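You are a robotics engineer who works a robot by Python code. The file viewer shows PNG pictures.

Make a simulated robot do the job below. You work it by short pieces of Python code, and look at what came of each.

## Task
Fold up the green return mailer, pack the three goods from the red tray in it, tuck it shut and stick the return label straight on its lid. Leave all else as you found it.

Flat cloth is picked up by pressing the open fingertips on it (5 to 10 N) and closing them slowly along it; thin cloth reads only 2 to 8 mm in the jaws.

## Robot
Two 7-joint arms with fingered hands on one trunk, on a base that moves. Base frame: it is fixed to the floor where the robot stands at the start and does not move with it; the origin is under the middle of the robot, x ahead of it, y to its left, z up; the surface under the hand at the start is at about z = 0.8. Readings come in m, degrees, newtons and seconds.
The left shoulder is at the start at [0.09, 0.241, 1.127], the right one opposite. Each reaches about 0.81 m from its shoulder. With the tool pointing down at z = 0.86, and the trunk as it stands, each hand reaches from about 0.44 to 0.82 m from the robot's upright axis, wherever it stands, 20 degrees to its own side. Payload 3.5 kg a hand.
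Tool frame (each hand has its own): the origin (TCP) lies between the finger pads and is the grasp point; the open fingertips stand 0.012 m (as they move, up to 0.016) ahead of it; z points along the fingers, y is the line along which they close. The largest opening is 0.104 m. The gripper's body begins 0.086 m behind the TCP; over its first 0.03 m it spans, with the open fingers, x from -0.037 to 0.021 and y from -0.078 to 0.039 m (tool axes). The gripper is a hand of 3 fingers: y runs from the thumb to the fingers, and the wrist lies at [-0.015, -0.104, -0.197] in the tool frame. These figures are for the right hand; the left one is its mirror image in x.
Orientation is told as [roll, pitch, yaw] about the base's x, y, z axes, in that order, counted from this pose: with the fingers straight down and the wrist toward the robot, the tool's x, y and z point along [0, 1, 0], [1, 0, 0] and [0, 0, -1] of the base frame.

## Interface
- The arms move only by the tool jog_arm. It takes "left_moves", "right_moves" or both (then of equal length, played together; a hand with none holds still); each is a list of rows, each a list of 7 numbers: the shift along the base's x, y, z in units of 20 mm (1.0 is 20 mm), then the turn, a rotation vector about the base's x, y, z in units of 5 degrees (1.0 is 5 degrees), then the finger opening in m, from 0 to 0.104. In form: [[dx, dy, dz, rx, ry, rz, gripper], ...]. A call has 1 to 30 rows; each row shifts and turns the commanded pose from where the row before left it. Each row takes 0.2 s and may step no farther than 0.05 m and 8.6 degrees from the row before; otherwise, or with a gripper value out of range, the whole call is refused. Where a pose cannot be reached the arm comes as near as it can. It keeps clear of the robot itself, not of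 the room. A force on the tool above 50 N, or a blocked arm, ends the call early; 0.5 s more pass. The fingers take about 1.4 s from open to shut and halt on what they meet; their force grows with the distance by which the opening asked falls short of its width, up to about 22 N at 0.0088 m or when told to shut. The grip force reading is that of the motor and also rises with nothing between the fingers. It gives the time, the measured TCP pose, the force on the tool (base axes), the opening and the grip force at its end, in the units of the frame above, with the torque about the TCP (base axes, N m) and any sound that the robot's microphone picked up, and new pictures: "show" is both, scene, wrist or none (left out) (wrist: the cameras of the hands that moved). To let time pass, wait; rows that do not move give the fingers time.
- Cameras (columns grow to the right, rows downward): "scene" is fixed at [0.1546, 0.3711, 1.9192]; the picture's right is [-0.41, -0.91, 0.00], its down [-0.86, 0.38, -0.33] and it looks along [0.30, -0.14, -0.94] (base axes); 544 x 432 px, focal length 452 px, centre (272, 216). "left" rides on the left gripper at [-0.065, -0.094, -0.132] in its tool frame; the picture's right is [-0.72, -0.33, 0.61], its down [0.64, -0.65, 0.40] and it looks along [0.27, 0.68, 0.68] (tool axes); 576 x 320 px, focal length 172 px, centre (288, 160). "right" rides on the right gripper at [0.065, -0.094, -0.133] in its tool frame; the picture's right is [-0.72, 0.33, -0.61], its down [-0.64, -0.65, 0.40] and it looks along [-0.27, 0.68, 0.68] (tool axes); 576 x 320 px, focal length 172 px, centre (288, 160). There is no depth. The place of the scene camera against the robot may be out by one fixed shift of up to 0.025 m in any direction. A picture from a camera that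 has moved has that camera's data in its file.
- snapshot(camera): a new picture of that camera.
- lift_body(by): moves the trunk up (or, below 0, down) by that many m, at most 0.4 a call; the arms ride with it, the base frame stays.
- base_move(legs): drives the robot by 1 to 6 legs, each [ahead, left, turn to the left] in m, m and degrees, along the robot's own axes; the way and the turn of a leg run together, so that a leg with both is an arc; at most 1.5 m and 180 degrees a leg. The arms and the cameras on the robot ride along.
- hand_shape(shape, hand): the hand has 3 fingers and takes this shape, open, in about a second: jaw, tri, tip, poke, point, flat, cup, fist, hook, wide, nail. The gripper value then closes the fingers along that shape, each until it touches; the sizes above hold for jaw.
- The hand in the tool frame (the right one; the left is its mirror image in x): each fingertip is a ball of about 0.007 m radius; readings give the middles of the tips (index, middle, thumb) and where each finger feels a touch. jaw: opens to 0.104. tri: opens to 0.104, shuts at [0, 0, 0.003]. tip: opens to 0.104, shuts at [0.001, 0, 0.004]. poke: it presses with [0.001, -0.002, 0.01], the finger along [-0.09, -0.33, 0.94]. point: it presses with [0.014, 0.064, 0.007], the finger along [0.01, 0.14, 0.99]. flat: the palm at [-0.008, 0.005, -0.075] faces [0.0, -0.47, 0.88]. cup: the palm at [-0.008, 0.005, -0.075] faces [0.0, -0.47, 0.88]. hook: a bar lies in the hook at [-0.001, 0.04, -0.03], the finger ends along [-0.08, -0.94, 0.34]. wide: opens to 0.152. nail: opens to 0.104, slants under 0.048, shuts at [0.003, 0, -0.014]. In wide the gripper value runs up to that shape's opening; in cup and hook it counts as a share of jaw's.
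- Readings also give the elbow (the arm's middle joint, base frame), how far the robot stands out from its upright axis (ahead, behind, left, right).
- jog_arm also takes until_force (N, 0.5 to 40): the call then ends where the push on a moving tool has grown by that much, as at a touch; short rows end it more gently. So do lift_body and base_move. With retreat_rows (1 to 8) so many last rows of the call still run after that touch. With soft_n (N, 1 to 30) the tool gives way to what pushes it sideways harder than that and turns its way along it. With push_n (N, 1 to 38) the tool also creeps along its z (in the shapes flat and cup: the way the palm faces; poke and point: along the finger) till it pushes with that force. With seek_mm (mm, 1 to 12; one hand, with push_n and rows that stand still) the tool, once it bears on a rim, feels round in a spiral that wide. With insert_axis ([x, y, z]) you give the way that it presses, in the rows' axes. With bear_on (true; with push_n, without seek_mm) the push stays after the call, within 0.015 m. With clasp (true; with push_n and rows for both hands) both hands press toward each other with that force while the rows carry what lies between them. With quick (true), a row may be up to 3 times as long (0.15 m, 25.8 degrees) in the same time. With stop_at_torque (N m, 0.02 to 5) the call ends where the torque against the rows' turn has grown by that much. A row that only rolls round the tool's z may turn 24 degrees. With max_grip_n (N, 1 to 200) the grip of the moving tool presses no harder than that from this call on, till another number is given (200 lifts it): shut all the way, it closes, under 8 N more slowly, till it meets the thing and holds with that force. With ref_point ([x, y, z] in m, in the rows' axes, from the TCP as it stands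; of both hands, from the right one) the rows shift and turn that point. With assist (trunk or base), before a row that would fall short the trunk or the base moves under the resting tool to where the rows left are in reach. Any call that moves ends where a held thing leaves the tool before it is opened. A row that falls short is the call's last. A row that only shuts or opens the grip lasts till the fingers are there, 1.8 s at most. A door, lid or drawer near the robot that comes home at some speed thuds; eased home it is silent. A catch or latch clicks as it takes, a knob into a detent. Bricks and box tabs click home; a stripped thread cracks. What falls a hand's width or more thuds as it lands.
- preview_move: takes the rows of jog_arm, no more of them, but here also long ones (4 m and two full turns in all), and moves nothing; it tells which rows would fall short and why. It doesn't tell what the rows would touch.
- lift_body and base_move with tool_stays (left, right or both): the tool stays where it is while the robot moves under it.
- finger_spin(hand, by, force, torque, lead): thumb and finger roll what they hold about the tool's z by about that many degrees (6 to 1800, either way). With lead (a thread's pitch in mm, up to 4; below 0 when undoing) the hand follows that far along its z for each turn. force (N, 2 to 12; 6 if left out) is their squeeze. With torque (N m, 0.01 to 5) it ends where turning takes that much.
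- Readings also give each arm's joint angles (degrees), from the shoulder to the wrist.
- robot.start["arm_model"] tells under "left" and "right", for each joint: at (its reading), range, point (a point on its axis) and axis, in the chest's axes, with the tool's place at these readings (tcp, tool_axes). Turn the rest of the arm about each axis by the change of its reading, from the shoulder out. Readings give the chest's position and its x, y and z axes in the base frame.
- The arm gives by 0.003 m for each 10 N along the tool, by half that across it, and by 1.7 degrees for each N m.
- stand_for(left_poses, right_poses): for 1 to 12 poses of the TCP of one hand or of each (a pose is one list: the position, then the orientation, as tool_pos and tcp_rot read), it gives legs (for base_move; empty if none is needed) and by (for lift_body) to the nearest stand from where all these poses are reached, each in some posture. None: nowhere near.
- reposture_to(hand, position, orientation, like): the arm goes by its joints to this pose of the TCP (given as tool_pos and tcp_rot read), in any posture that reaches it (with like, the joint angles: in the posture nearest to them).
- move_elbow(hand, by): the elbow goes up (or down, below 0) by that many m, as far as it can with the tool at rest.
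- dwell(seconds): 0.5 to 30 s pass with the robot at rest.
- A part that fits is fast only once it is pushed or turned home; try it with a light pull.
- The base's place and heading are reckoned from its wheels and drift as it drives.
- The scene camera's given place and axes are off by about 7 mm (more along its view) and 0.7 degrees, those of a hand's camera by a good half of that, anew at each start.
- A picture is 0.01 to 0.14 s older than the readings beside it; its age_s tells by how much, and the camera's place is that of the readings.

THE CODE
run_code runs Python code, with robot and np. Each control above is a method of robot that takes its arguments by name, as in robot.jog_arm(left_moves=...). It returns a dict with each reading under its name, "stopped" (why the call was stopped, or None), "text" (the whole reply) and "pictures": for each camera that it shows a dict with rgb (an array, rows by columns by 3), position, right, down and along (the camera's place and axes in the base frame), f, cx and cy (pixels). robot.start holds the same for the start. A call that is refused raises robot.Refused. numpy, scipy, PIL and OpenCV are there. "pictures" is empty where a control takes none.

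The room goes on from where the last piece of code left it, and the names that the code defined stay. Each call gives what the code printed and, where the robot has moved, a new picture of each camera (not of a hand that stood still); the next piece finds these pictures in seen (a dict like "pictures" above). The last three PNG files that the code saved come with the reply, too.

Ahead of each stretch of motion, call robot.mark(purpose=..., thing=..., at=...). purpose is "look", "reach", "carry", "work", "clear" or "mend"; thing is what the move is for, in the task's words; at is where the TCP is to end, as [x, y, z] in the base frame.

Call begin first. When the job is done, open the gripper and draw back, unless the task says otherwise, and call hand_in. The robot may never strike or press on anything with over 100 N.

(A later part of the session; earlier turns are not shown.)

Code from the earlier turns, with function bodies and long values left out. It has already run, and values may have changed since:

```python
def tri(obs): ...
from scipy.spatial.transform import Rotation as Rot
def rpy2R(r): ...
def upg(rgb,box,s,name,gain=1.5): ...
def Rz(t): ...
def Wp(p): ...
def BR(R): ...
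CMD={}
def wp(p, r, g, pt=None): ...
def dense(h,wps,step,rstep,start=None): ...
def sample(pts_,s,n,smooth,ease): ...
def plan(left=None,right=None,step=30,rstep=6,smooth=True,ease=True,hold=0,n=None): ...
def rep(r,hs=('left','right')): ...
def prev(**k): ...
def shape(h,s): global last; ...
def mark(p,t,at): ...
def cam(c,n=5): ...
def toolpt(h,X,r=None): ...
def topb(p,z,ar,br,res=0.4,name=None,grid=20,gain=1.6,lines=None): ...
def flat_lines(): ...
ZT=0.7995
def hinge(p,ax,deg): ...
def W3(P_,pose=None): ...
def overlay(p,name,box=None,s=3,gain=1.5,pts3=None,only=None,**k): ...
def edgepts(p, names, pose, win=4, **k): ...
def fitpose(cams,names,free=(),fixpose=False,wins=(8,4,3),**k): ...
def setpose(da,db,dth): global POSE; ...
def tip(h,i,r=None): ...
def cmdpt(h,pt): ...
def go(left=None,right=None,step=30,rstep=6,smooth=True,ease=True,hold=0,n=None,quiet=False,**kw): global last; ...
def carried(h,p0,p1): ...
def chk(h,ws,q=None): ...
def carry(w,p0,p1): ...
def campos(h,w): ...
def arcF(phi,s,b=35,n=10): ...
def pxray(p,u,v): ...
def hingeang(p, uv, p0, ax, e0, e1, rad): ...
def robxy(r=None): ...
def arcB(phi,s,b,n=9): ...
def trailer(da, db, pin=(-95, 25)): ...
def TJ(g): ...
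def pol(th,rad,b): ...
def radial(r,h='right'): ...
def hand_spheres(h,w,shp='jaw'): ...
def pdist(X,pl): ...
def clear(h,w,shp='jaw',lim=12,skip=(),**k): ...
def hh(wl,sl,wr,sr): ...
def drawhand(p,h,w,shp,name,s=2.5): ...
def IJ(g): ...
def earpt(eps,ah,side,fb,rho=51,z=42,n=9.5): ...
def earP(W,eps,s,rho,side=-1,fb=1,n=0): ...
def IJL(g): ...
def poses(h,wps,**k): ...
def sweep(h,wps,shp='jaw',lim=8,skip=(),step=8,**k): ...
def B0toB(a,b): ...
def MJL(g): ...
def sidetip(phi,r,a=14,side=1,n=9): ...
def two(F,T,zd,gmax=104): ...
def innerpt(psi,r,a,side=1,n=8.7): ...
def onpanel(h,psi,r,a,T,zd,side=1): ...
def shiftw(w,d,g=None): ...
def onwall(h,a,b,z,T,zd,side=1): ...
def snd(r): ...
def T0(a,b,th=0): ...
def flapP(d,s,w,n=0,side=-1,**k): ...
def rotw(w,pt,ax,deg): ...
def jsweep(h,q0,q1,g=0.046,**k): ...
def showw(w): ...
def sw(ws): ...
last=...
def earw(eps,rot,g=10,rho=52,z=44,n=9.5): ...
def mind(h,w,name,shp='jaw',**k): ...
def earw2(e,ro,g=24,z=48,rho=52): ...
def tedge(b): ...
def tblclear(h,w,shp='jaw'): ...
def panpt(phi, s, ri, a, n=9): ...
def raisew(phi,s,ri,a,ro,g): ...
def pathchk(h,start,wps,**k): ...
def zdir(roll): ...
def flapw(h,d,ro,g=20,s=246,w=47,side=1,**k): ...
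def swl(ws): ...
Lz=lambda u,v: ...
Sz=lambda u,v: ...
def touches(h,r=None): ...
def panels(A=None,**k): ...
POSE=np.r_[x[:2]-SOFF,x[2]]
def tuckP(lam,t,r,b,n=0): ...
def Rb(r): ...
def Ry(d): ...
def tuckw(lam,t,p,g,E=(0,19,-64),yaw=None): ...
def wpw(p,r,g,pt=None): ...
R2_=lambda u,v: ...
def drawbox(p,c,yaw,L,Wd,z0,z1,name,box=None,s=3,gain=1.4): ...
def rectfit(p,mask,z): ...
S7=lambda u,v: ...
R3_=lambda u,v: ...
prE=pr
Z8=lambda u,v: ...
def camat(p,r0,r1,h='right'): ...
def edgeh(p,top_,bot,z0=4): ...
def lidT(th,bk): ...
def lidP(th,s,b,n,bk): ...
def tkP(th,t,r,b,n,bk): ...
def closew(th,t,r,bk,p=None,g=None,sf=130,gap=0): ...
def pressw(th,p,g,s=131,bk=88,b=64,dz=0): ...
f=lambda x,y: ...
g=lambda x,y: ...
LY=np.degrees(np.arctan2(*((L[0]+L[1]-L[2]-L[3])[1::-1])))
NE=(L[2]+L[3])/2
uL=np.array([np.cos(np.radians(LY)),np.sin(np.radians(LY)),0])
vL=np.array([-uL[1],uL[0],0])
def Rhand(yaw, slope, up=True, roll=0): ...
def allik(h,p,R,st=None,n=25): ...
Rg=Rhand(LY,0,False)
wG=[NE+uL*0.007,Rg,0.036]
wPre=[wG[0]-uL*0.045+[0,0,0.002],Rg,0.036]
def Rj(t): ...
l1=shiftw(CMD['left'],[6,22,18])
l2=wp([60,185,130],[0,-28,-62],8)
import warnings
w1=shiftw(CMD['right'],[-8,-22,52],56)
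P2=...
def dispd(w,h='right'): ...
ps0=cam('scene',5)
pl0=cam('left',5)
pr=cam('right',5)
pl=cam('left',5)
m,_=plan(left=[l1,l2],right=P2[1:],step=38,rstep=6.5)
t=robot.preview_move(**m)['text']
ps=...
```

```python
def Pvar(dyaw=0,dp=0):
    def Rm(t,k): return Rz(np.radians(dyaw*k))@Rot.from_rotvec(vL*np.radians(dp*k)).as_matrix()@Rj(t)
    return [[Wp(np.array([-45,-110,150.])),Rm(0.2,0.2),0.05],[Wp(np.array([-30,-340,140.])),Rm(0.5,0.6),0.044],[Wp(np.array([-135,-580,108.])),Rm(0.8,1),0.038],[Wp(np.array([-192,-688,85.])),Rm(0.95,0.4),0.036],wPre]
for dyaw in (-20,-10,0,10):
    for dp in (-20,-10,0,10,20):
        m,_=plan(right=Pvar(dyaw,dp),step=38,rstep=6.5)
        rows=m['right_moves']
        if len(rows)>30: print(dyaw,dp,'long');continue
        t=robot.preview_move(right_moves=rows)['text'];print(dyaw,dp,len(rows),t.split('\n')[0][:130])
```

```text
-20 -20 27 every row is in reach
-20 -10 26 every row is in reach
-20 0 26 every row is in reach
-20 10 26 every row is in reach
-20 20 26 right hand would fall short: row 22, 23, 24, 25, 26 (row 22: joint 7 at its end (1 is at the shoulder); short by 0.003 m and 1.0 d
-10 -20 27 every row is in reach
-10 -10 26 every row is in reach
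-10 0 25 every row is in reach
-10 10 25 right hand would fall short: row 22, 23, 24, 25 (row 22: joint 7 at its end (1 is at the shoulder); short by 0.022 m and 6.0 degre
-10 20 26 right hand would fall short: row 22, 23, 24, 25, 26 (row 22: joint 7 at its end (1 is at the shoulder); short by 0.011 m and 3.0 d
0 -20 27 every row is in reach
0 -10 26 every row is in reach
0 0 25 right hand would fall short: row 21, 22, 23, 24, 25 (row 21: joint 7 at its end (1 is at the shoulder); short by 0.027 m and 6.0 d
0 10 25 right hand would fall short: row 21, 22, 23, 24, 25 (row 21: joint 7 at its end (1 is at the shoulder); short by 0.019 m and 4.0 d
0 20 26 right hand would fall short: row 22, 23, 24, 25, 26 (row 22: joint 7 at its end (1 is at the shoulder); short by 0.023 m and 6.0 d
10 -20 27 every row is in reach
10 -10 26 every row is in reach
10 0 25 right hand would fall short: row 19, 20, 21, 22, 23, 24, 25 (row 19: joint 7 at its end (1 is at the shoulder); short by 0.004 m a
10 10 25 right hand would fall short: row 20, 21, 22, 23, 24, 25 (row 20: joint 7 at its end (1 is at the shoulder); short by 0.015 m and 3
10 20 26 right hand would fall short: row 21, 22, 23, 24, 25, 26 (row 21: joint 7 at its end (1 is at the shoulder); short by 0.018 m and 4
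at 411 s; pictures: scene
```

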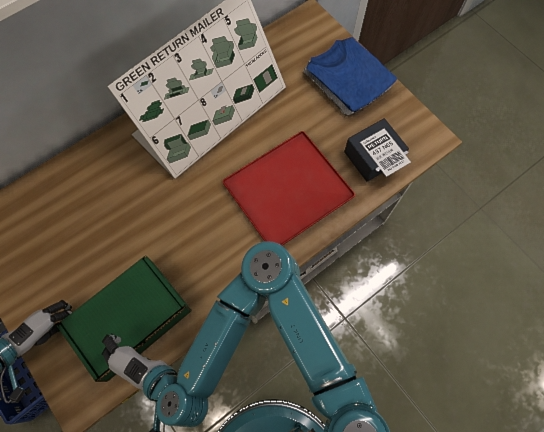

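```python
P2=Pvar(-10,-12)
chk('right',P2); pathchk('right',CMD['right'],P2); print(min(dispd(w)[2] for w in poses('right',P2,step=8,rstep=3)))
m,_=plan(left=[l1,l2],right=P2,step=36,rstep=6.2);print(len(m['right_moves']),np.round(np.max([np.linalg.norm(r[:3])*20 for r in m['right_moves']]),1),np.round(np.max([np.linalg.norm(r[3:6])*5 for r in m['right_moves']]),1))
t=robot.preview_move(**m)['text'];print(t)
if t.startswith('every row'):
    mark('reach','return label',wPre)
    r=go(left=[l1,l2],right=P2,step=36,rstep=6.2)
    ps=cam('scene',7); prL=cam('right',7); rL=last
    upg(prL['rgb'],(0,0,576,320),2.5,'r.png',1.3)
    upg(ps['rgb'],(320,100,450,230),7,'s.png',1.3)
```

```text
right [ -45. -110.  150.] [-33. -14.  38.] q [ 109.   38. -106.  134.   26.  -79.   59.] err 0.0 elbow [-237. -396.  353.] wrist [-216. -123.  294.]
right [ -30. -340.  140.] [-66.  14.  53.] q [ 116.   73. -123.  133.   12.  -56.    5.] err 0.0 elbow [-385. -503.  341.] wrist [-216. -297.  257.]
right [-135. -580.  108.] [-101.   54.   44.] q [ 100.  109. -120.  118.  -22.  -21.  -34.] err 0.0 elbow [-573. -503.  316.] wrist [-329. -495.  179.]
right [-192. -688.   85.] [-120.   80.   42.] q [ 109.  115. -123.   92.  -33.   12.  -57.] err 0.0 elbow [-600. -492.  299.] wrist [-387. -623.  174.]
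right [-193. -732.   77.] [-170.   90.    0.] q [ 115.  109. -127.   73.  -33.   27.  -70.] err 0.0 elbow [-567. -503.  293.] wrist [-384. -683.  181.]
table ((39, 30), [-193.0, -732.0, 77.0])
{}
(33, 32)
27 41.6 7.7
every row is in reach
left fingertips at the last pose, as now bent (base frame): [[0.434, 0.81, 0.931], [0.446, 0.822, 0.933], [0.423, 0.829, 0.922]]
right fingertips at the last pose, as now bent (base frame): [[0.464, -0.133, 0.84], [0.461, -0.116, 0.84], [0.462, -0.127, 0.911]]
t 417.7 stopped: None
  left tcp [ 59.  182.2 129.1] rot [  0.2 -27.9 -62.2] F [-0.7  0.3 -0.4] T [ 0.01  0.01 -0.02] w 0.0072 gf 0.0 cmd-err [1.  2.8 0.9]
     tips [[59.4, 169.0, 129.0], [73.4, 177.1, 131.4], [54.2, 190.2, 120.3]] elbow [-261.  484.  242.] q [70.9, 53.9, -59.8, 89.4, 114.2, -40.5, -47.1]
  right tcp [-194.8 -734.    75.2] rot [-167.7   89.7    2.1] F [0.5 0.9 0.5] T [0.   0.   0.02] w 0.0363 gf 0.0 cmd-err [2.1 1.9 1.3]
     tips [[-191.4, -740.4, 50.3], [-189.7, -724.0, 50.6], [-191.6, -734.7, 101.7]] elbow [-562. -503.  296.] q [112.9, 108.4, -126.7, 73.0, -27.5, 26.6, -73.2]
  > left joints allow a turn about the tool's z of: [130.0, -10.0]
  > right joints allow a turn about the tool's z of: [30.0, -150.0]
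at 418 s; pictures: scene, right, left, r.png, s.png
```

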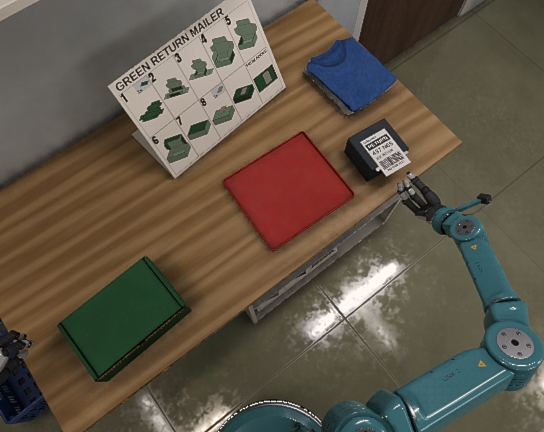

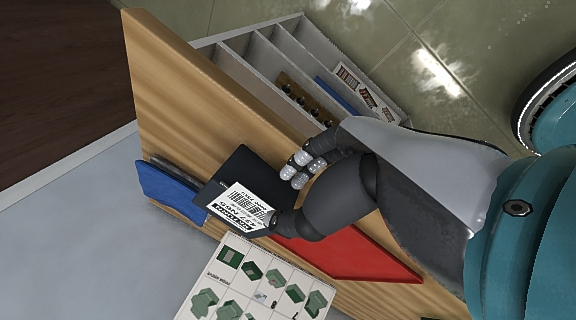

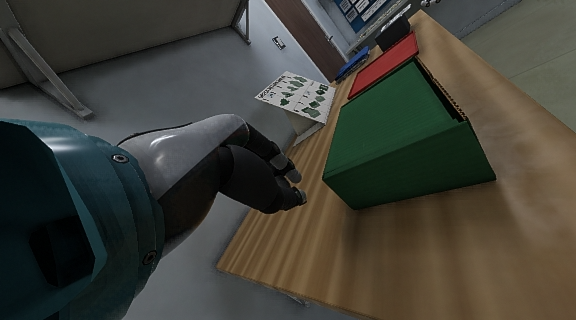

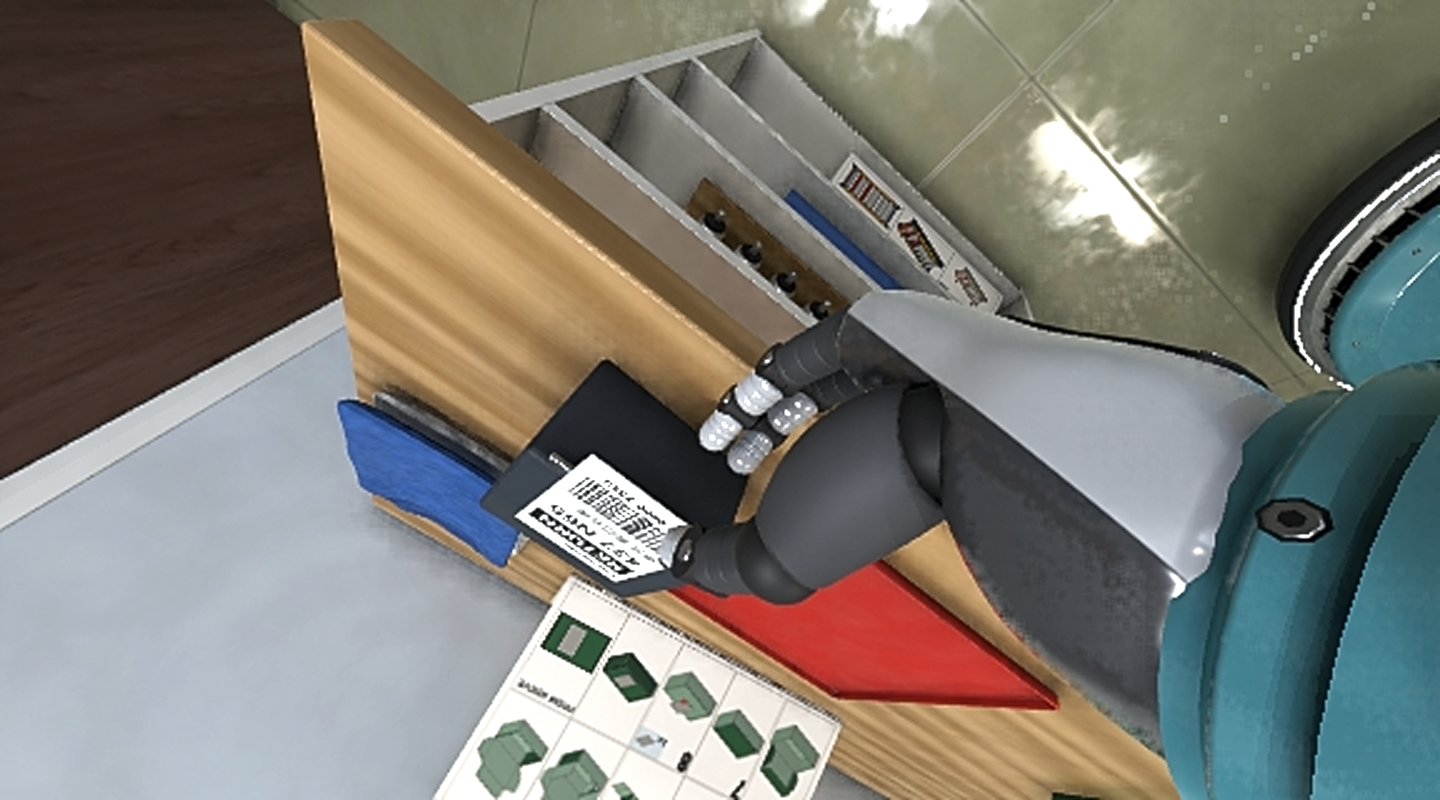

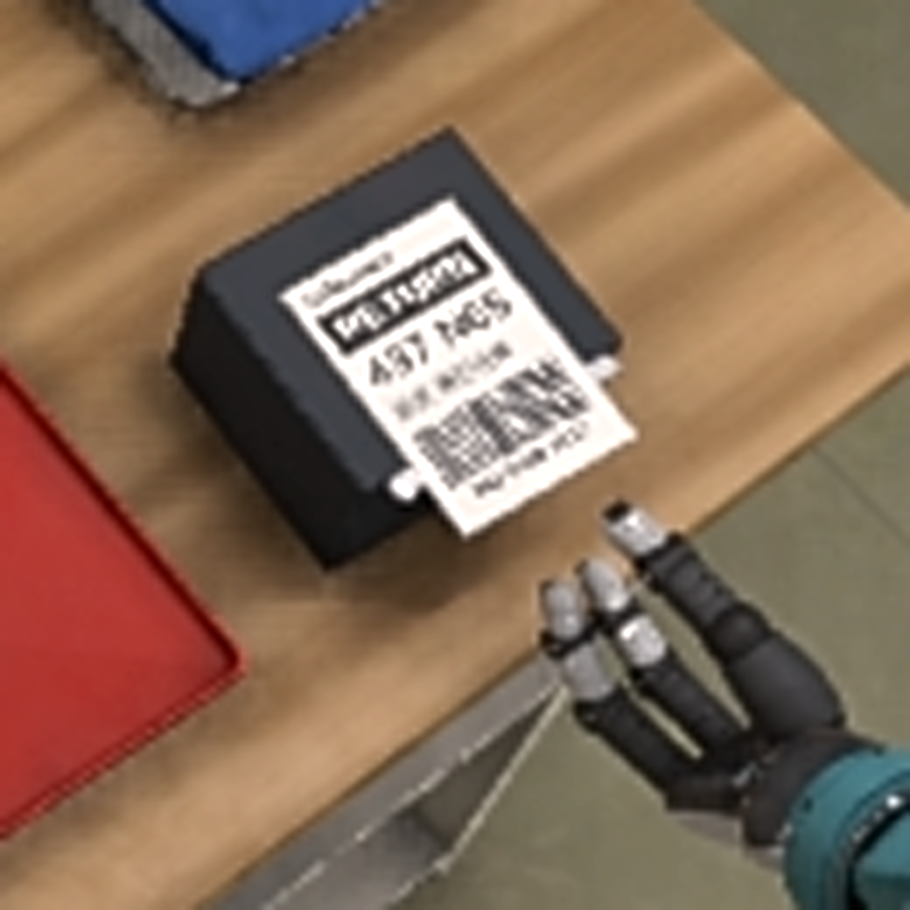

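```python
upg(prL['rgb'],(185,135,305,245),9,'r.png',1.0)
h_=lambda x,y:(x/2.5,y/2.5)
for nm,a_,b_ in [('fr',(839,598),(596,454)),('br',(545,221),(514,516)),('bl',(273,376),(617,583)),('Dbr',(541,110),(480,503))]:
    X,e=tri([(ps,*f(*a_)),(prL,*h_(*b_))]);print(nm,np.round(X-[0,0,ZT],4),e,np.round([(X-NE)@uL*1000,(X-NE)@vL*1000],1))
X,e=tri([(prE,*g(666,277)),(prL,*h_(617,583))]);print(np.round(X-[0,0,ZT],4),e)
print(edgeh(prL,h_(541,442),h_(607,360),0))
psB=ps
topb(ps,79,(-110,110),(-150,150),0.25,'b.png',grid=20,gain=1.8)
```

```text
fr [ 0.5027 -0.1594  0.0718] [array([-0.5,  0.8]), array([-2.3,  0.1])] [ -0.3 -37.9]
br [ 0.6186 -0.1452  0.073 ] [array([-0.4,  0.5]), array([-1.2,  0.1])] [116.4 -38.6]
bl [ 0.6074 -0.0669  0.073 ] [array([-0.3,  0.6]), array([-1. ,  0.2])] [115.4  40.5]
Dbr [ 0.648  -0.1612  0.0689] [array([-0.4,  0.4]), array([-1.1,  0. ])] [143.6 -58.2]
[ 0.604  -0.0677  0.075 ] [array([-1.5,  0.4]), array([-0.9,  0.9])]
(np.float64(64.5), np.float64(1.1), array([ 0.537 , -0.1741]))
at 418 s; pictures: r.png, b.png
```

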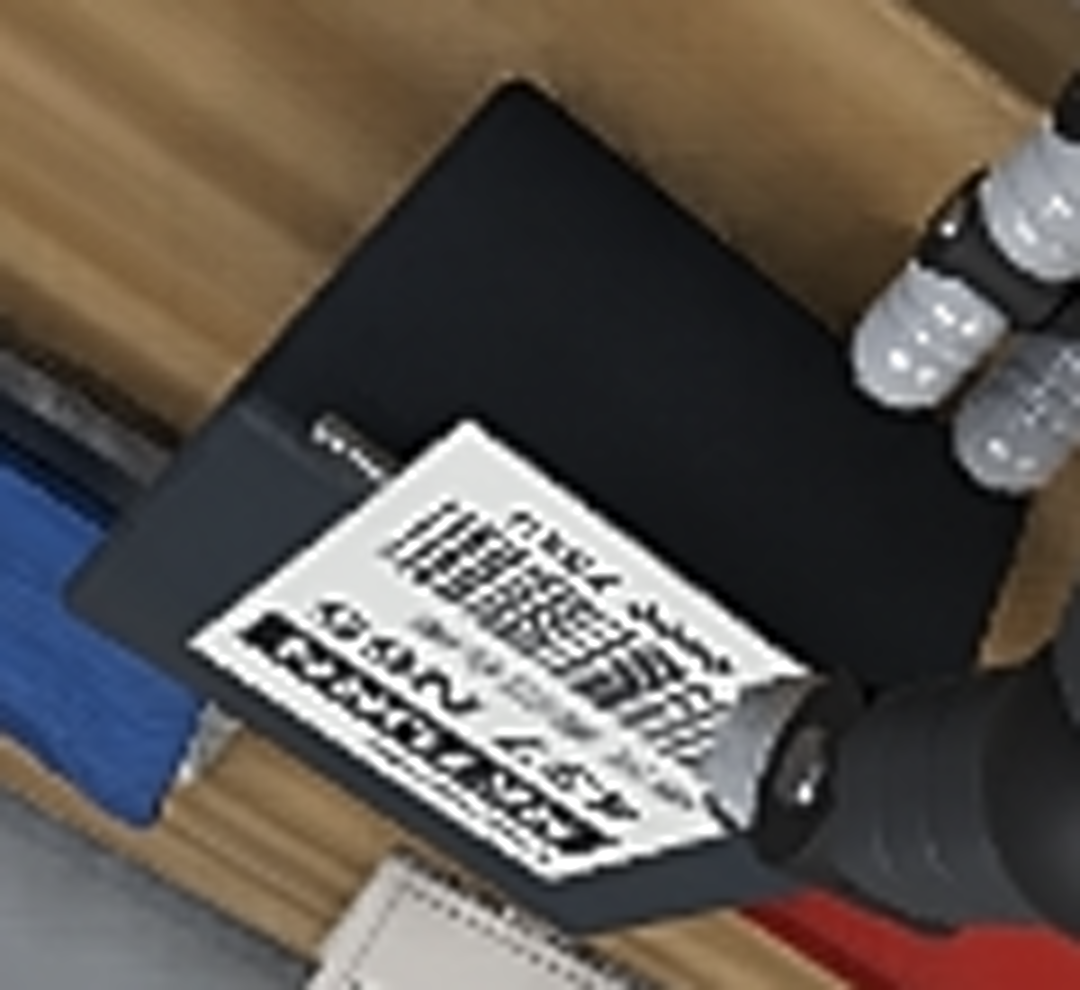

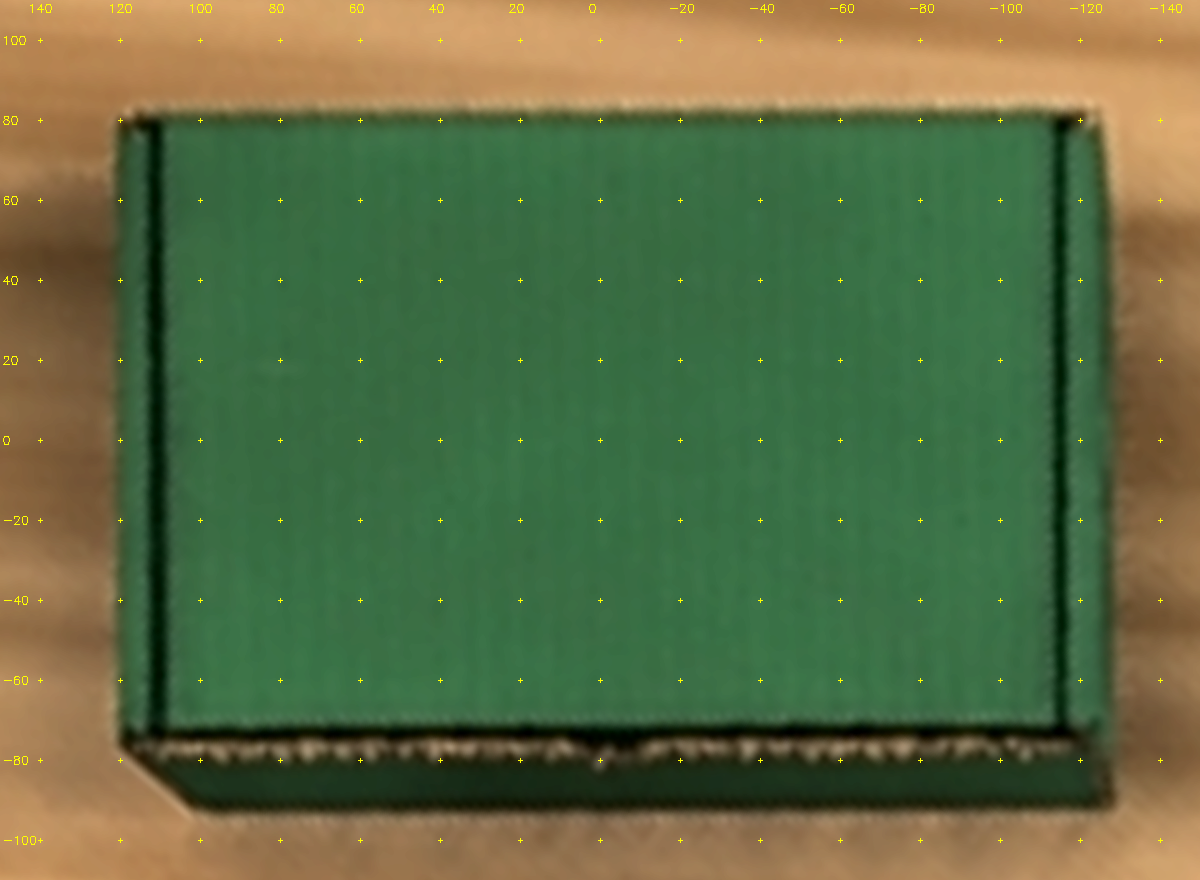

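```python
G0=NE+uL*0.0095+vL*0.001; G0[2]=ZT+0.0735
wG=[G0,Rg,0.018]
mark('reach','return label',wG)
r=go(right=[[G0-uL*0.018+[0,0,0.0005],Rg,0.028],wG],step=12,quiet=True)
print(r['stopped'],r['right_contact_force'])
if not r['stopped']:
    r=go(right=[[G0,Rg,0.0]],n=2,hold=4,max_grip_n=12)
p=np.array(r['right_tool_pos']);print(np.round([(p-NE)@uL*1000,(p-NE)@vL*1000,(p[2]-ZT)*1000],1),r['right_fingertips'],r.get('right_touch'))
ps=cam('scene',7); pr=cam('right',7)
upg(pr['rgb'],(180,100,380,280),5.5,'r.png',1.1)
upg(ps['rgb'],(320,100,450,230),7,'s.png',1.3)
```

```text
None [0.5, -0.4, -0.2]
t 421.3 stopped: None
  left tcp [ 58.9 182.3 129.1] rot [  0.2 -27.9 -62.2] F [-0.3 -0.1  0.2] T [-0.02  0.01  0.01] w 0.0072 gf 0.0 cmd-err [1.1 2.7 0.9]
     tips [[59.4, 169.1, 129.0], [73.3, 177.2, 131.4], [54.2, 190.3, 120.3]] elbow [-259.  486.  242.] q [70.9, 53.9, -59.8, 89.4, 114.2, -40.6, -47.1]
  right tcp [-147.4 -739.3   72.4] rot [-155.2   89.7   14.4] F [ 0.3  0.2 -0.5] T [0.02 0.   0.01] w 0.0002 gf 11.5 cmd-err [ 1.7 -0.   1.1]
     tips [[-146.0, -745.7, 71.6], [-143.9, -728.6, 70.0], [-144.4, -739.3, 81.4]] elbow [-518. -512.  301.] q [119.8, 99.4, -137.1, 65.8, -18.9, 25.3, -76.3]
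  > left_mean force: [0.17, 0.0, -0.23]
  > right_mean force: [0.12, 0.13, 0.35]
  > right_touch: [[0.0059, -0.003, 0.0029], [-0.0088, -0.0031, 0.0016], [0.0, -0.0033, 0.003]]
  > right joints allow a turn about the tool's z of: [30.0, -140.0]
[ 7.8  0.7 72.4] [[0.0061, 0.0008, 0.0026], [-0.0111, 0.0024, 0.0015], [-0.0005, -0.009, 0.003]] [[0.0059, -0.003, 0.0029], [-0.0088, -0.0031, 0.0016], [0.0, -0.0033, 0.003]]
at 421 s; pictures: scene, right, r.png, s.png
```

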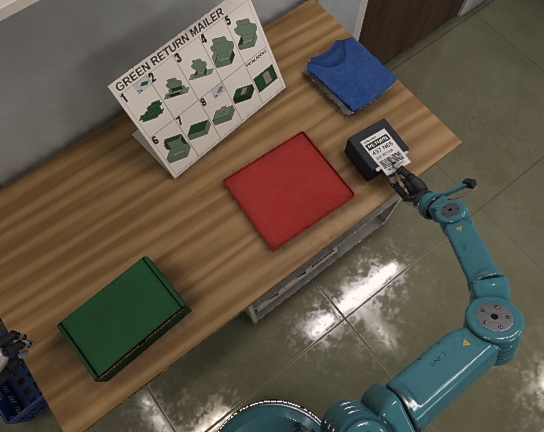

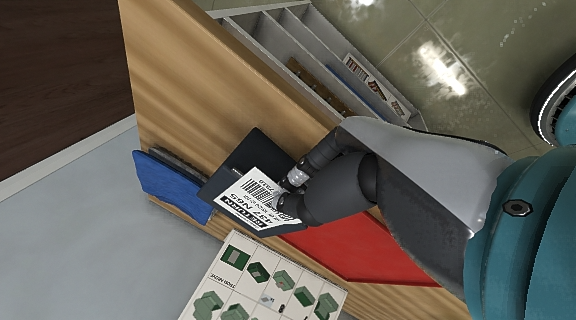

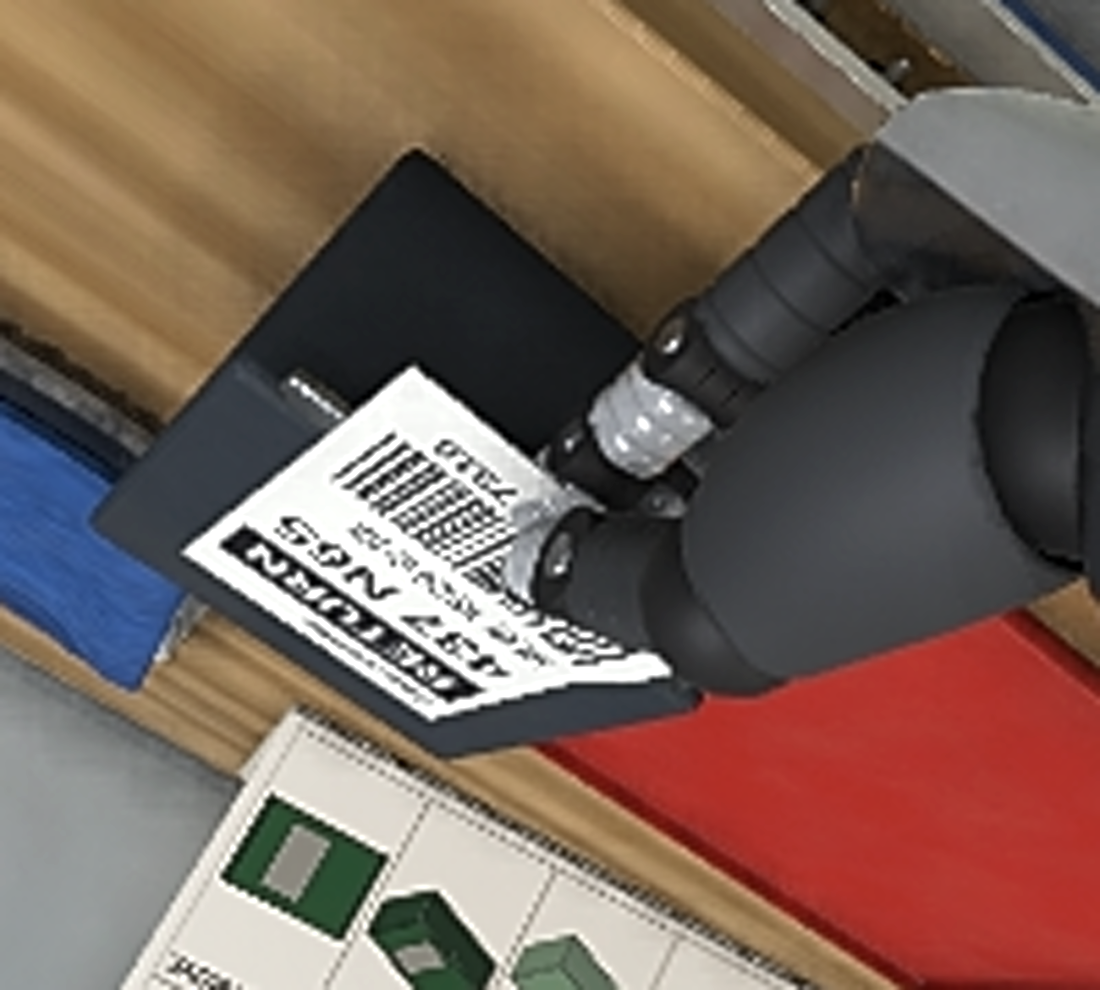

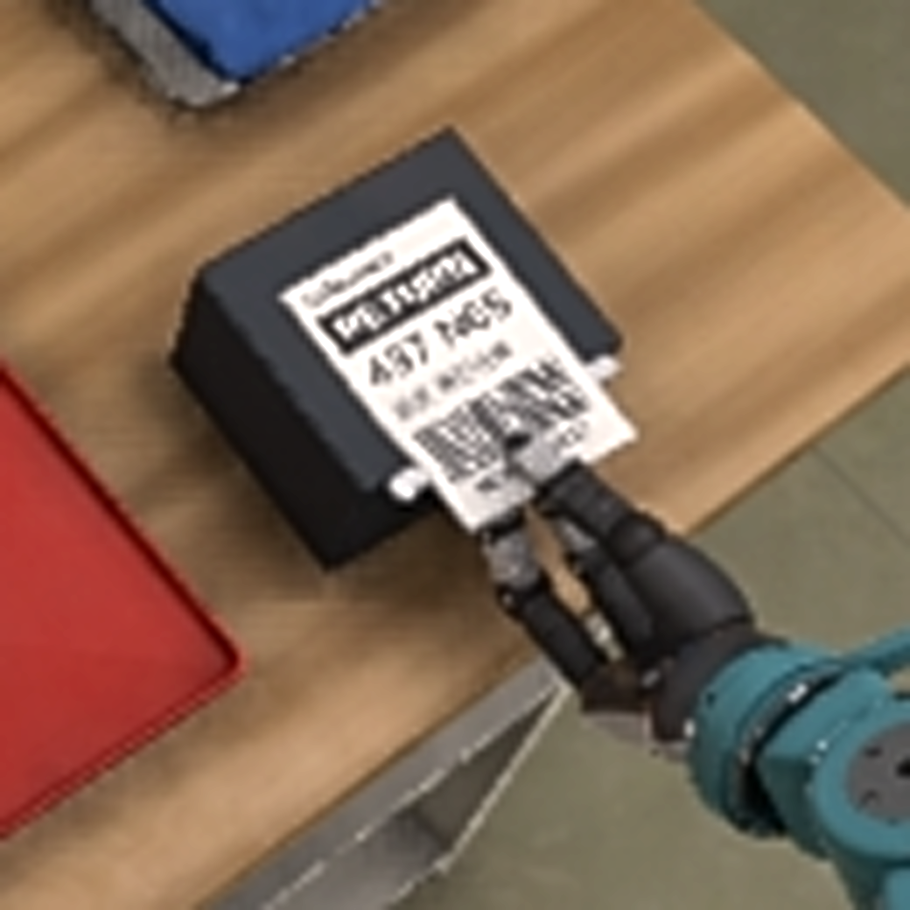

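```python
def wl(u,z,s,v=1.0): 
    p=NE+uL*u/1000+vL*v/1000;p[2]=ZT+z/1000;return [p,Rhand(LY,s,False),0.0]
W=[wl(12,90,7),wl(18,112,15)]
chk('right',W+[wl(30,150,22)]);print([dispd(w)[:2] for w in W])
mark('work','return label',W[-1])
r=go(right=W,step=6,rstep=3,until_force=4,ease=False)
p=np.array(r['right_tool_pos']);print(np.round([(p-NE)@uL*1000,(p-NE)@vL*1000,(p[2]-ZT)*1000],1),r['right_fingertips'],r.get('right_touch'))
ps=cam('scene',7); pr=cam('right',7)
upg(pr['rgb'],(150,60,380,280),4.5,'r.png',1.1)
upg(ps['rgb'],(320,90,460,230),7,'s.png',1.3)
```

```text
right [-143. -740.   90.] [  0.  83. 170.] q [ 111.   99. -121.   67.  -46.   32.  -51.] err 0.0 elbow [-516. -515.  310.] wrist [-321. -693.  218.]
right [-137. -741.  112.] [  0.  75. 170.] q [ 111.   97. -111.   65.  -64.   46.  -36.] err 0.0 elbow [-503. -517.  316.] wrist [-296. -698.  264.]
right [-126. -743.  150.] [  0.  68. 170.] q [ 116.   91. -106.   59.  -75.   61.  -30.] err 0.0 elbow [-474. -518.  326.] wrist [-264. -703.  321.]
[((12, 32), (4, 32)), ((25, 32), (22, 31))]
t 423.4 stopped: None
  left tcp [ 58.9 182.3 129.1] rot [  0.2 -27.9 -62.2] F [ 0.3 -0.2  0.7] T [ 0.01 -0.04  0.02] w 0.0072 gf 0.1 cmd-err [1.1 2.7 0.9]
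     tips [[59.4, 169.1, 129.0], [73.3, 177.2, 131.4], [54.2, 190.3, 120.3]] elbow [-259.  486.  242.] q [70.9, 53.9, -59.8, 89.4, 114.2, -40.5, -47.1]
  right tcp [-138.6 -740.8  111.3] rot [ -0.6  75.  169.2] F [0.2 1.  0.4] T [-0.01  0.01  0.02] w 0.0002 gf 12.5 cmd-err [1.2 0.  0.7]
     tips [[-137.3, -745.7, 110.1], [-134.2, -731.0, 106.7], [-133.9, -740.7, 119.8]] elbow [-503. -517.  322.] q [101.9, 96.3, -104.8, 64.9, -61.8, 44.1, -36.5]
  > right_touch: [[0.0041, -0.0044, 0.0028], [-0.01, -0.0011, 0.0022], [0.0002, -0.004, 0.0031]]
  > right joints allow a turn about the tool's z of: [40.0, -60.0]
[ 16.8   0.8 111.3] [[0.0046, 0.0006, 0.0024], [-0.0104, 0.0038, 0.0037], [-0.0009, -0.0094, 0.0022]] [[0.0041, -0.0044, 0.0028], [-0.01, -0.0011, 0.0022], [0.0002, -0.004, 0.0031]]
at 423 s; pictures: scene, right, r.png, s.png
```

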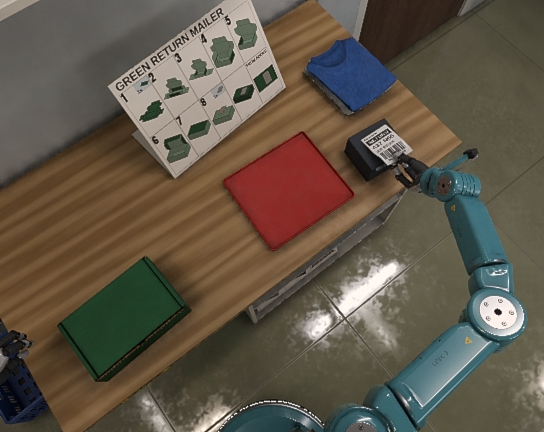

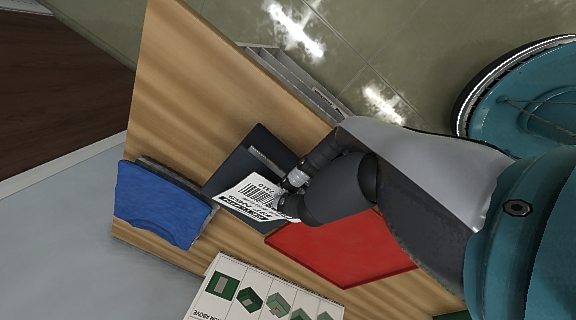

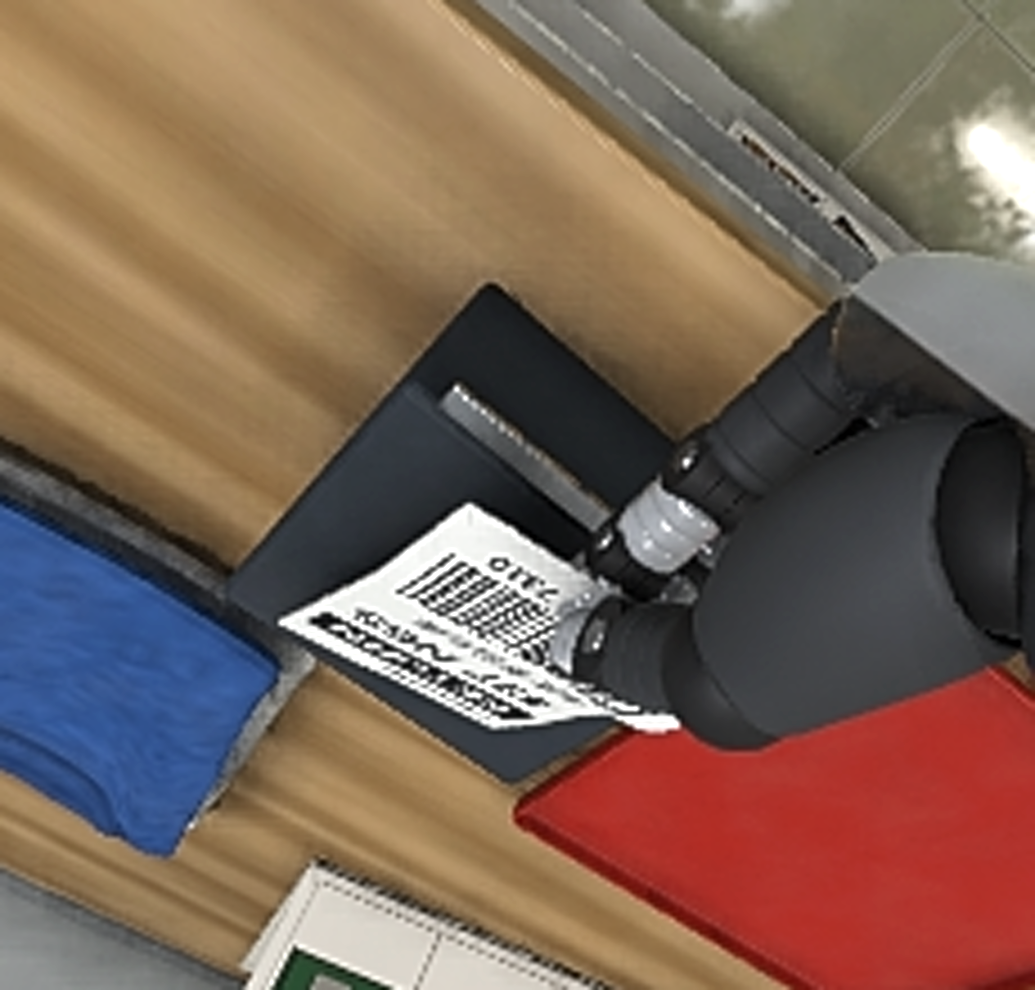

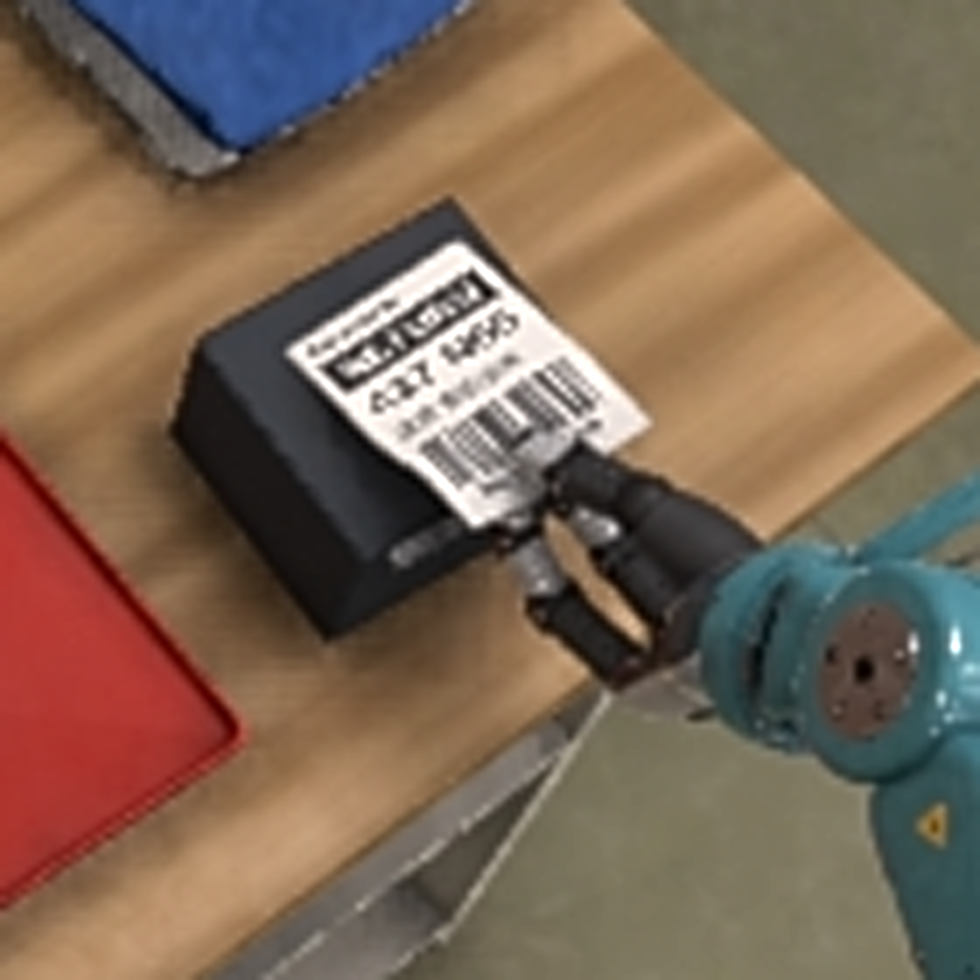

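```python
W=[wl(27,145,18),wl(30,185,18,8)]
chk('right',W)
mark('work','return label',W[-1])
r=go(right=W,step=6,rstep=3,until_force=4,ease=False)
p=np.array(r['right_tool_pos']);print(np.round([(p-NE)@uL*1000,(p-NE)@vL*1000,(p[2]-ZT)*1000],1),r['right_fingertips'],r.get('right_touch'))
ps=cam('scene',7); pr=cam('right',7)
upg(pr['rgb'],(150,60,380,280),4.5,'r.png',1.1)
upg(ps['rgb'],(330,80,470,220),7,'s.png',1.3)
```

```text
right [-128. -742.  145.] [ -0.  72. 170.] q [105.  94. -98.  62. -71.  55. -31.] err 0.0 elbow [-490. -517.  324.] wrist [-279. -701.  305.]
right [-124. -736.  185.] [ -0.  72. 170.] q [109.  94. -93.  64. -78.  62. -27.] err 0.0 elbow [-491. -517.  327.] wrist [-275. -694.  345.]
t 426.9 stopped: None
  left tcp [ 59.  182.3 129. ] rot [  0.2 -27.9 -62.2] F [0.  0.  0.1] T [ 0.01 -0.01 -0.01] w 0.0072 gf 0.0 cmd-err [1.  2.7 1. ]
     tips [[59.5, 169.1, 128.9], [73.4, 177.2, 131.3], [54.3, 190.3, 120.2]] elbow [-259.  486.  242.] q [70.9, 53.9, -59.8, 89.4, 114.2, -40.6, -47.1]
  right tcp [-125.9 -734.9  183.5] rot [1.000e-01 7.250e+01 1.697e+02] F [ 0.3  0.3 -0.4] T [0.02 0.04 0.03] w 0.0002 gf 12.3 cmd-err [ 1.6 -1.   1.5]
     tips [[-123.8, -741.4, 183.4], [-122.8, -725.1, 180.4], [-120.7, -735.9, 191.1]] elbow [-493. -518.  328.] q [105.7, 94.8, -90.8, 65.0, -77.0, 60.8, -26.4]
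  > right_touch: [[0.0054, -0.004, 0.0024], [-0.0094, -0.0021, 0.002], [0.0012, -0.0043, 0.0039]]
  > right joints allow a turn about the tool's z of: [40.0, -70.0]
[ 28.3   8.8 183.5] [[0.006, -0.0009, 0.0031], [-0.0102, 0.0026, 0.0021], [0.0001, -0.0088, 0.0027]] [[0.0054, -0.004, 0.0024], [-0.0094, -0.0021, 0.002], [0.0012, -0.0043, 0.0039]]
at 427 s; pictures: scene, right, r.png, s.png
```

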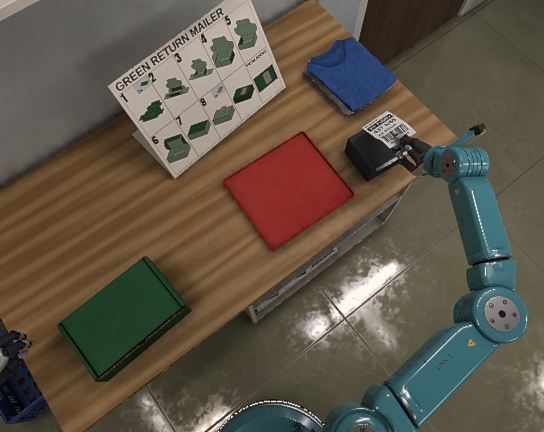

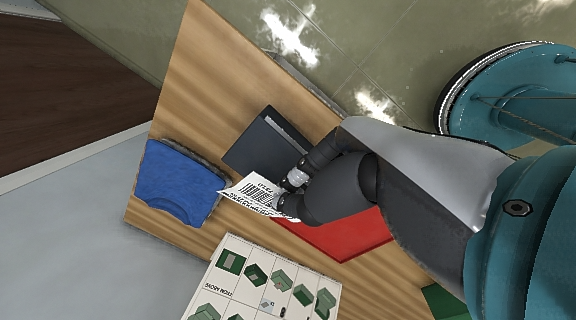

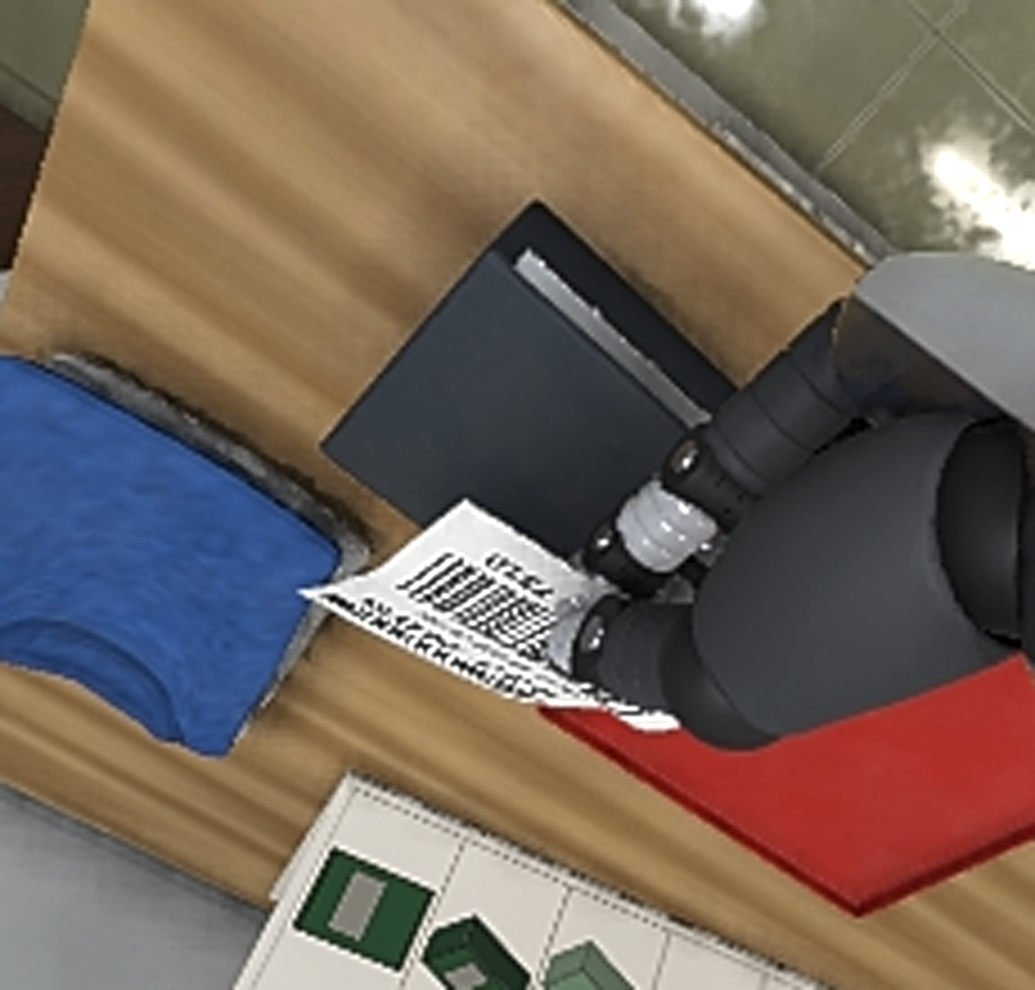

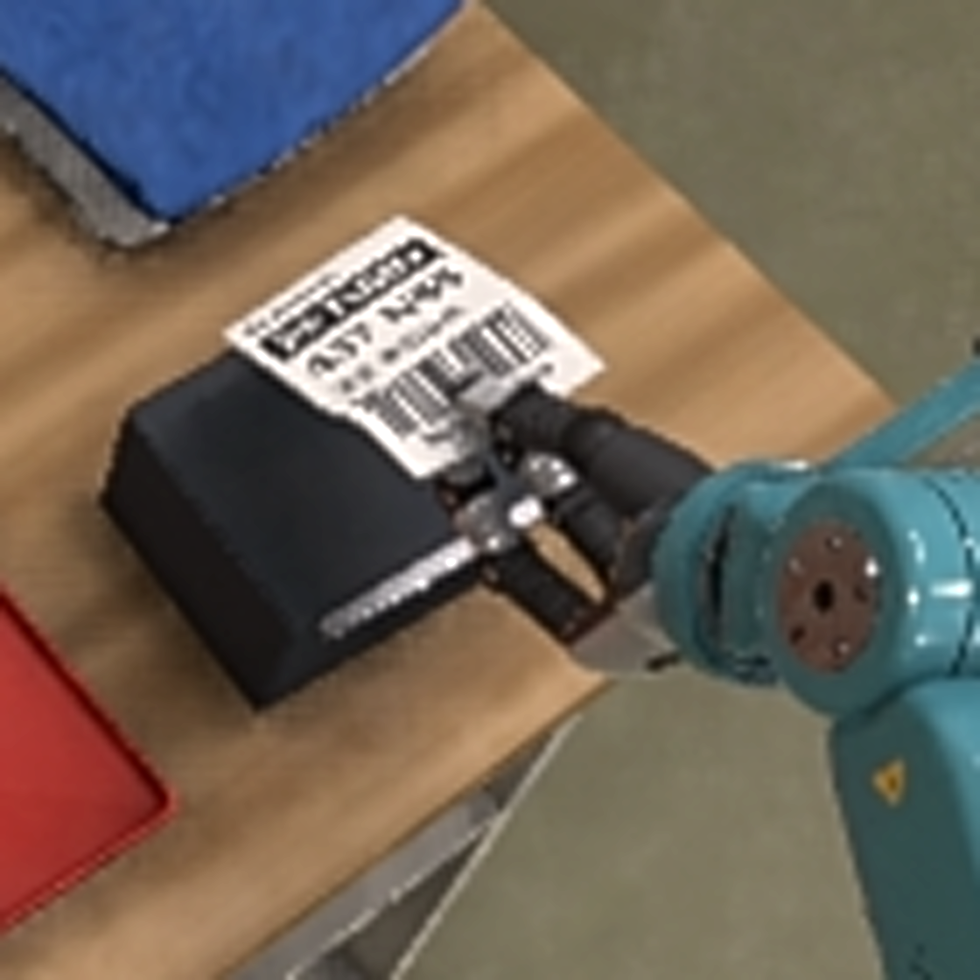

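```python
fs=lambda x,y:(330+x/7,80+y/7); fr=lambda x,y:(150+x/4.5,60+y/4.5)
def intool(X,r=None,h='right'):
    r=r or last;return rpy2R(r[h+'_tcp_rot']).T@(X-np.array(r[h+'_tool_pos']))*1000
for nm,a_,b_ in [('far r',(398,214),(302,593)),('far l',(222,334),(505,705)),('near r',(607,367),(465,499)),('kink l',(345,417),(600,712))]:
    X,e=tri([(ps,*fs(*a_)),(pr,*fr(*b_))]);print(nm,np.round([(X-NE)@uL*1000,(X-NE)@vL*1000,(X[2]-ZT)*1000],1),e,np.round(intool(X),1))
def Rpl(s,yaw=0,roll=0): return Rz(POSE[2])@Rhand(yaw,s,False,roll)
for s in (10,15,20):
    print(s,allik('right',Wp(np.array([-42,-8,125.])),Rpl(s),n=14))
```

```text
far r [126.7 -34.1 142.4] [array([-0.3,  1.1]), array([-2.2,  0.6])] [ 42.1   9.5 106.6]
far l [123.1  41.7 134. ] [array([-0.1,  0.7]), array([-1. ,  0.5])] [-33.6  18.7 105.1]
near r [ 23.  -30.3 192. ] [array([-0.,  1.]), array([-2.5,  1.2])] [39.1 -6.6 -7.4]
kink l [ 63.5  40.5 169.2] [array([-0. , -0.4]), array([ 0.6, -0.4])] [-32.    3.1  37.6]
10 [(22, [97, 12, -100, 118, -140, 93, 105]), (14, [86, 13, -90, 118, 33, -101, -85])]
15 [(28, [106, 11, -104, 116, -129, 86, 107]), (22, [97, 13, -96, 116, -134, 93, 101])]
20 [(18, [91, 13, -88, 114, 48, -97, -86]), (11, [82, 12, -79, 114, -139, 104, 87])]
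at 427 s; pictures: none, as the robot has not moved
```

```python
BL=-12
wH=[Wp(np.array([-46,BL+3,146.])),Rpl(18,1.0),0.0]
P3=[[Wp(np.array([-75,-520,192.])),Rpl(18,-7),0.0],[Wp(np.array([-42,-260,180.])),Rpl(18,-2),0.0],[Wp(np.array([-44,-70,163.])),Rpl(18,0.7),0.0],wH]
chk('right',P3);pathchk('right',CMD['right'],P3);print(hh(CMD['left'],'jaw',wH,'jaw'))
m,_=plan(right=P3,step=27,rstep=5);print(len(m['right_moves']))
t=robot.preview_move(**m)['text'];print(t)
if t.startswith('every row'):
    mark('carry','return label',wH)
    r=go(right=P3,step=27,rstep=5)
    ps=cam('scene',7); pr=cam('right',7); pl=cam('left',7)
    upg(pr['rgb'],(150,60,380,280),4.5,'r.png',1.1)
    upg(ps['rgb'],(50,245,200,395),7,'s.png',1.3)
    upg(pl['rgb'],(280,0,520,220),4.5,'l.png',1.3)
```

```text
right [ -75. -520.  192.] [  0.  72. 173.] q [ 106.   97.  -90.  112. -101.   62.   22.] err 0.0 elbow [-504. -517.  327.] wrist [-227. -486.  352.]
right [ -42. -260.  180.] [  0.  72. 178.] q [ 103.   64.  -90.  133. -121.   78.   71.] err 0.0 elbow [-336. -482.  334.] wrist [-197. -240.  340.]
right [-44. -70. 163.] [   0.   72. -179.] q [ 101.   26.  -91.  125. -126.   92.   94.] err 0.0 elbow [-202. -337.  326.] wrist [-199.  -57.  323.]
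right [-46.  -9. 146.] [  -0.   72. -179.] q [  99.   14.  -92.  117. -128.   94.   98.] err 0.0 elbow [-183. -276.  315.] wrist [-202.    3.  306.]
table ((118, 18), [-46.0, -9.0, 146.0])
{}
183
28
every row is in reach
right fingertips at the last pose, as now bent (base frame): [[0.389, 0.602, 0.943], [0.382, 0.617, 0.941], [0.389, 0.609, 0.952]]
t 433.1 stopped: None
  left tcp [ 59.  182.2 129.3] rot [  0.2 -27.9 -62.2] F [ 0.5  0.6 -0.3] T [-0.01  0.01  0.01] w 0.0072 gf 0.2 cmd-err [1.  2.8 0.7]
     tips [[59.4, 169.0, 129.2], [73.4, 177.1, 131.6], [54.2, 190.2, 120.5]] elbow [-262.  484.  239.] q [70.9, 53.9, -59.8, 89.4, 114.2, -40.5, -47.2]
  right tcp [-47.4  -8.4 143.9] rot [  -0.4   72.2 -179.7] F [-0.5  0.6  0.4] T [ 0.   -0.02 -0.03] w 0.0002 gf 12.1 cmd-err [ 1.4 -0.6  2.1]
     tips [[-44.6, -13.0, 140.7], [-46.2, 2.8, 140.6], [-42.5, -10.5, 150.3]] elbow [-185. -274.  310.] q [98.2, 13.4, -92.5, 116.4, -128.8, 93.9, 98.5]
  > right_touch: [[0.0053, -0.003, 0.003], [-0.0096, -0.0013, 0.0014], [0.0008, -0.0034, 0.0028]]
  > right joints allow a turn about the tool's z of: [70.0, -100.0]
at 433 s; pictures: scene, right, r.png, s.png, l.png
```

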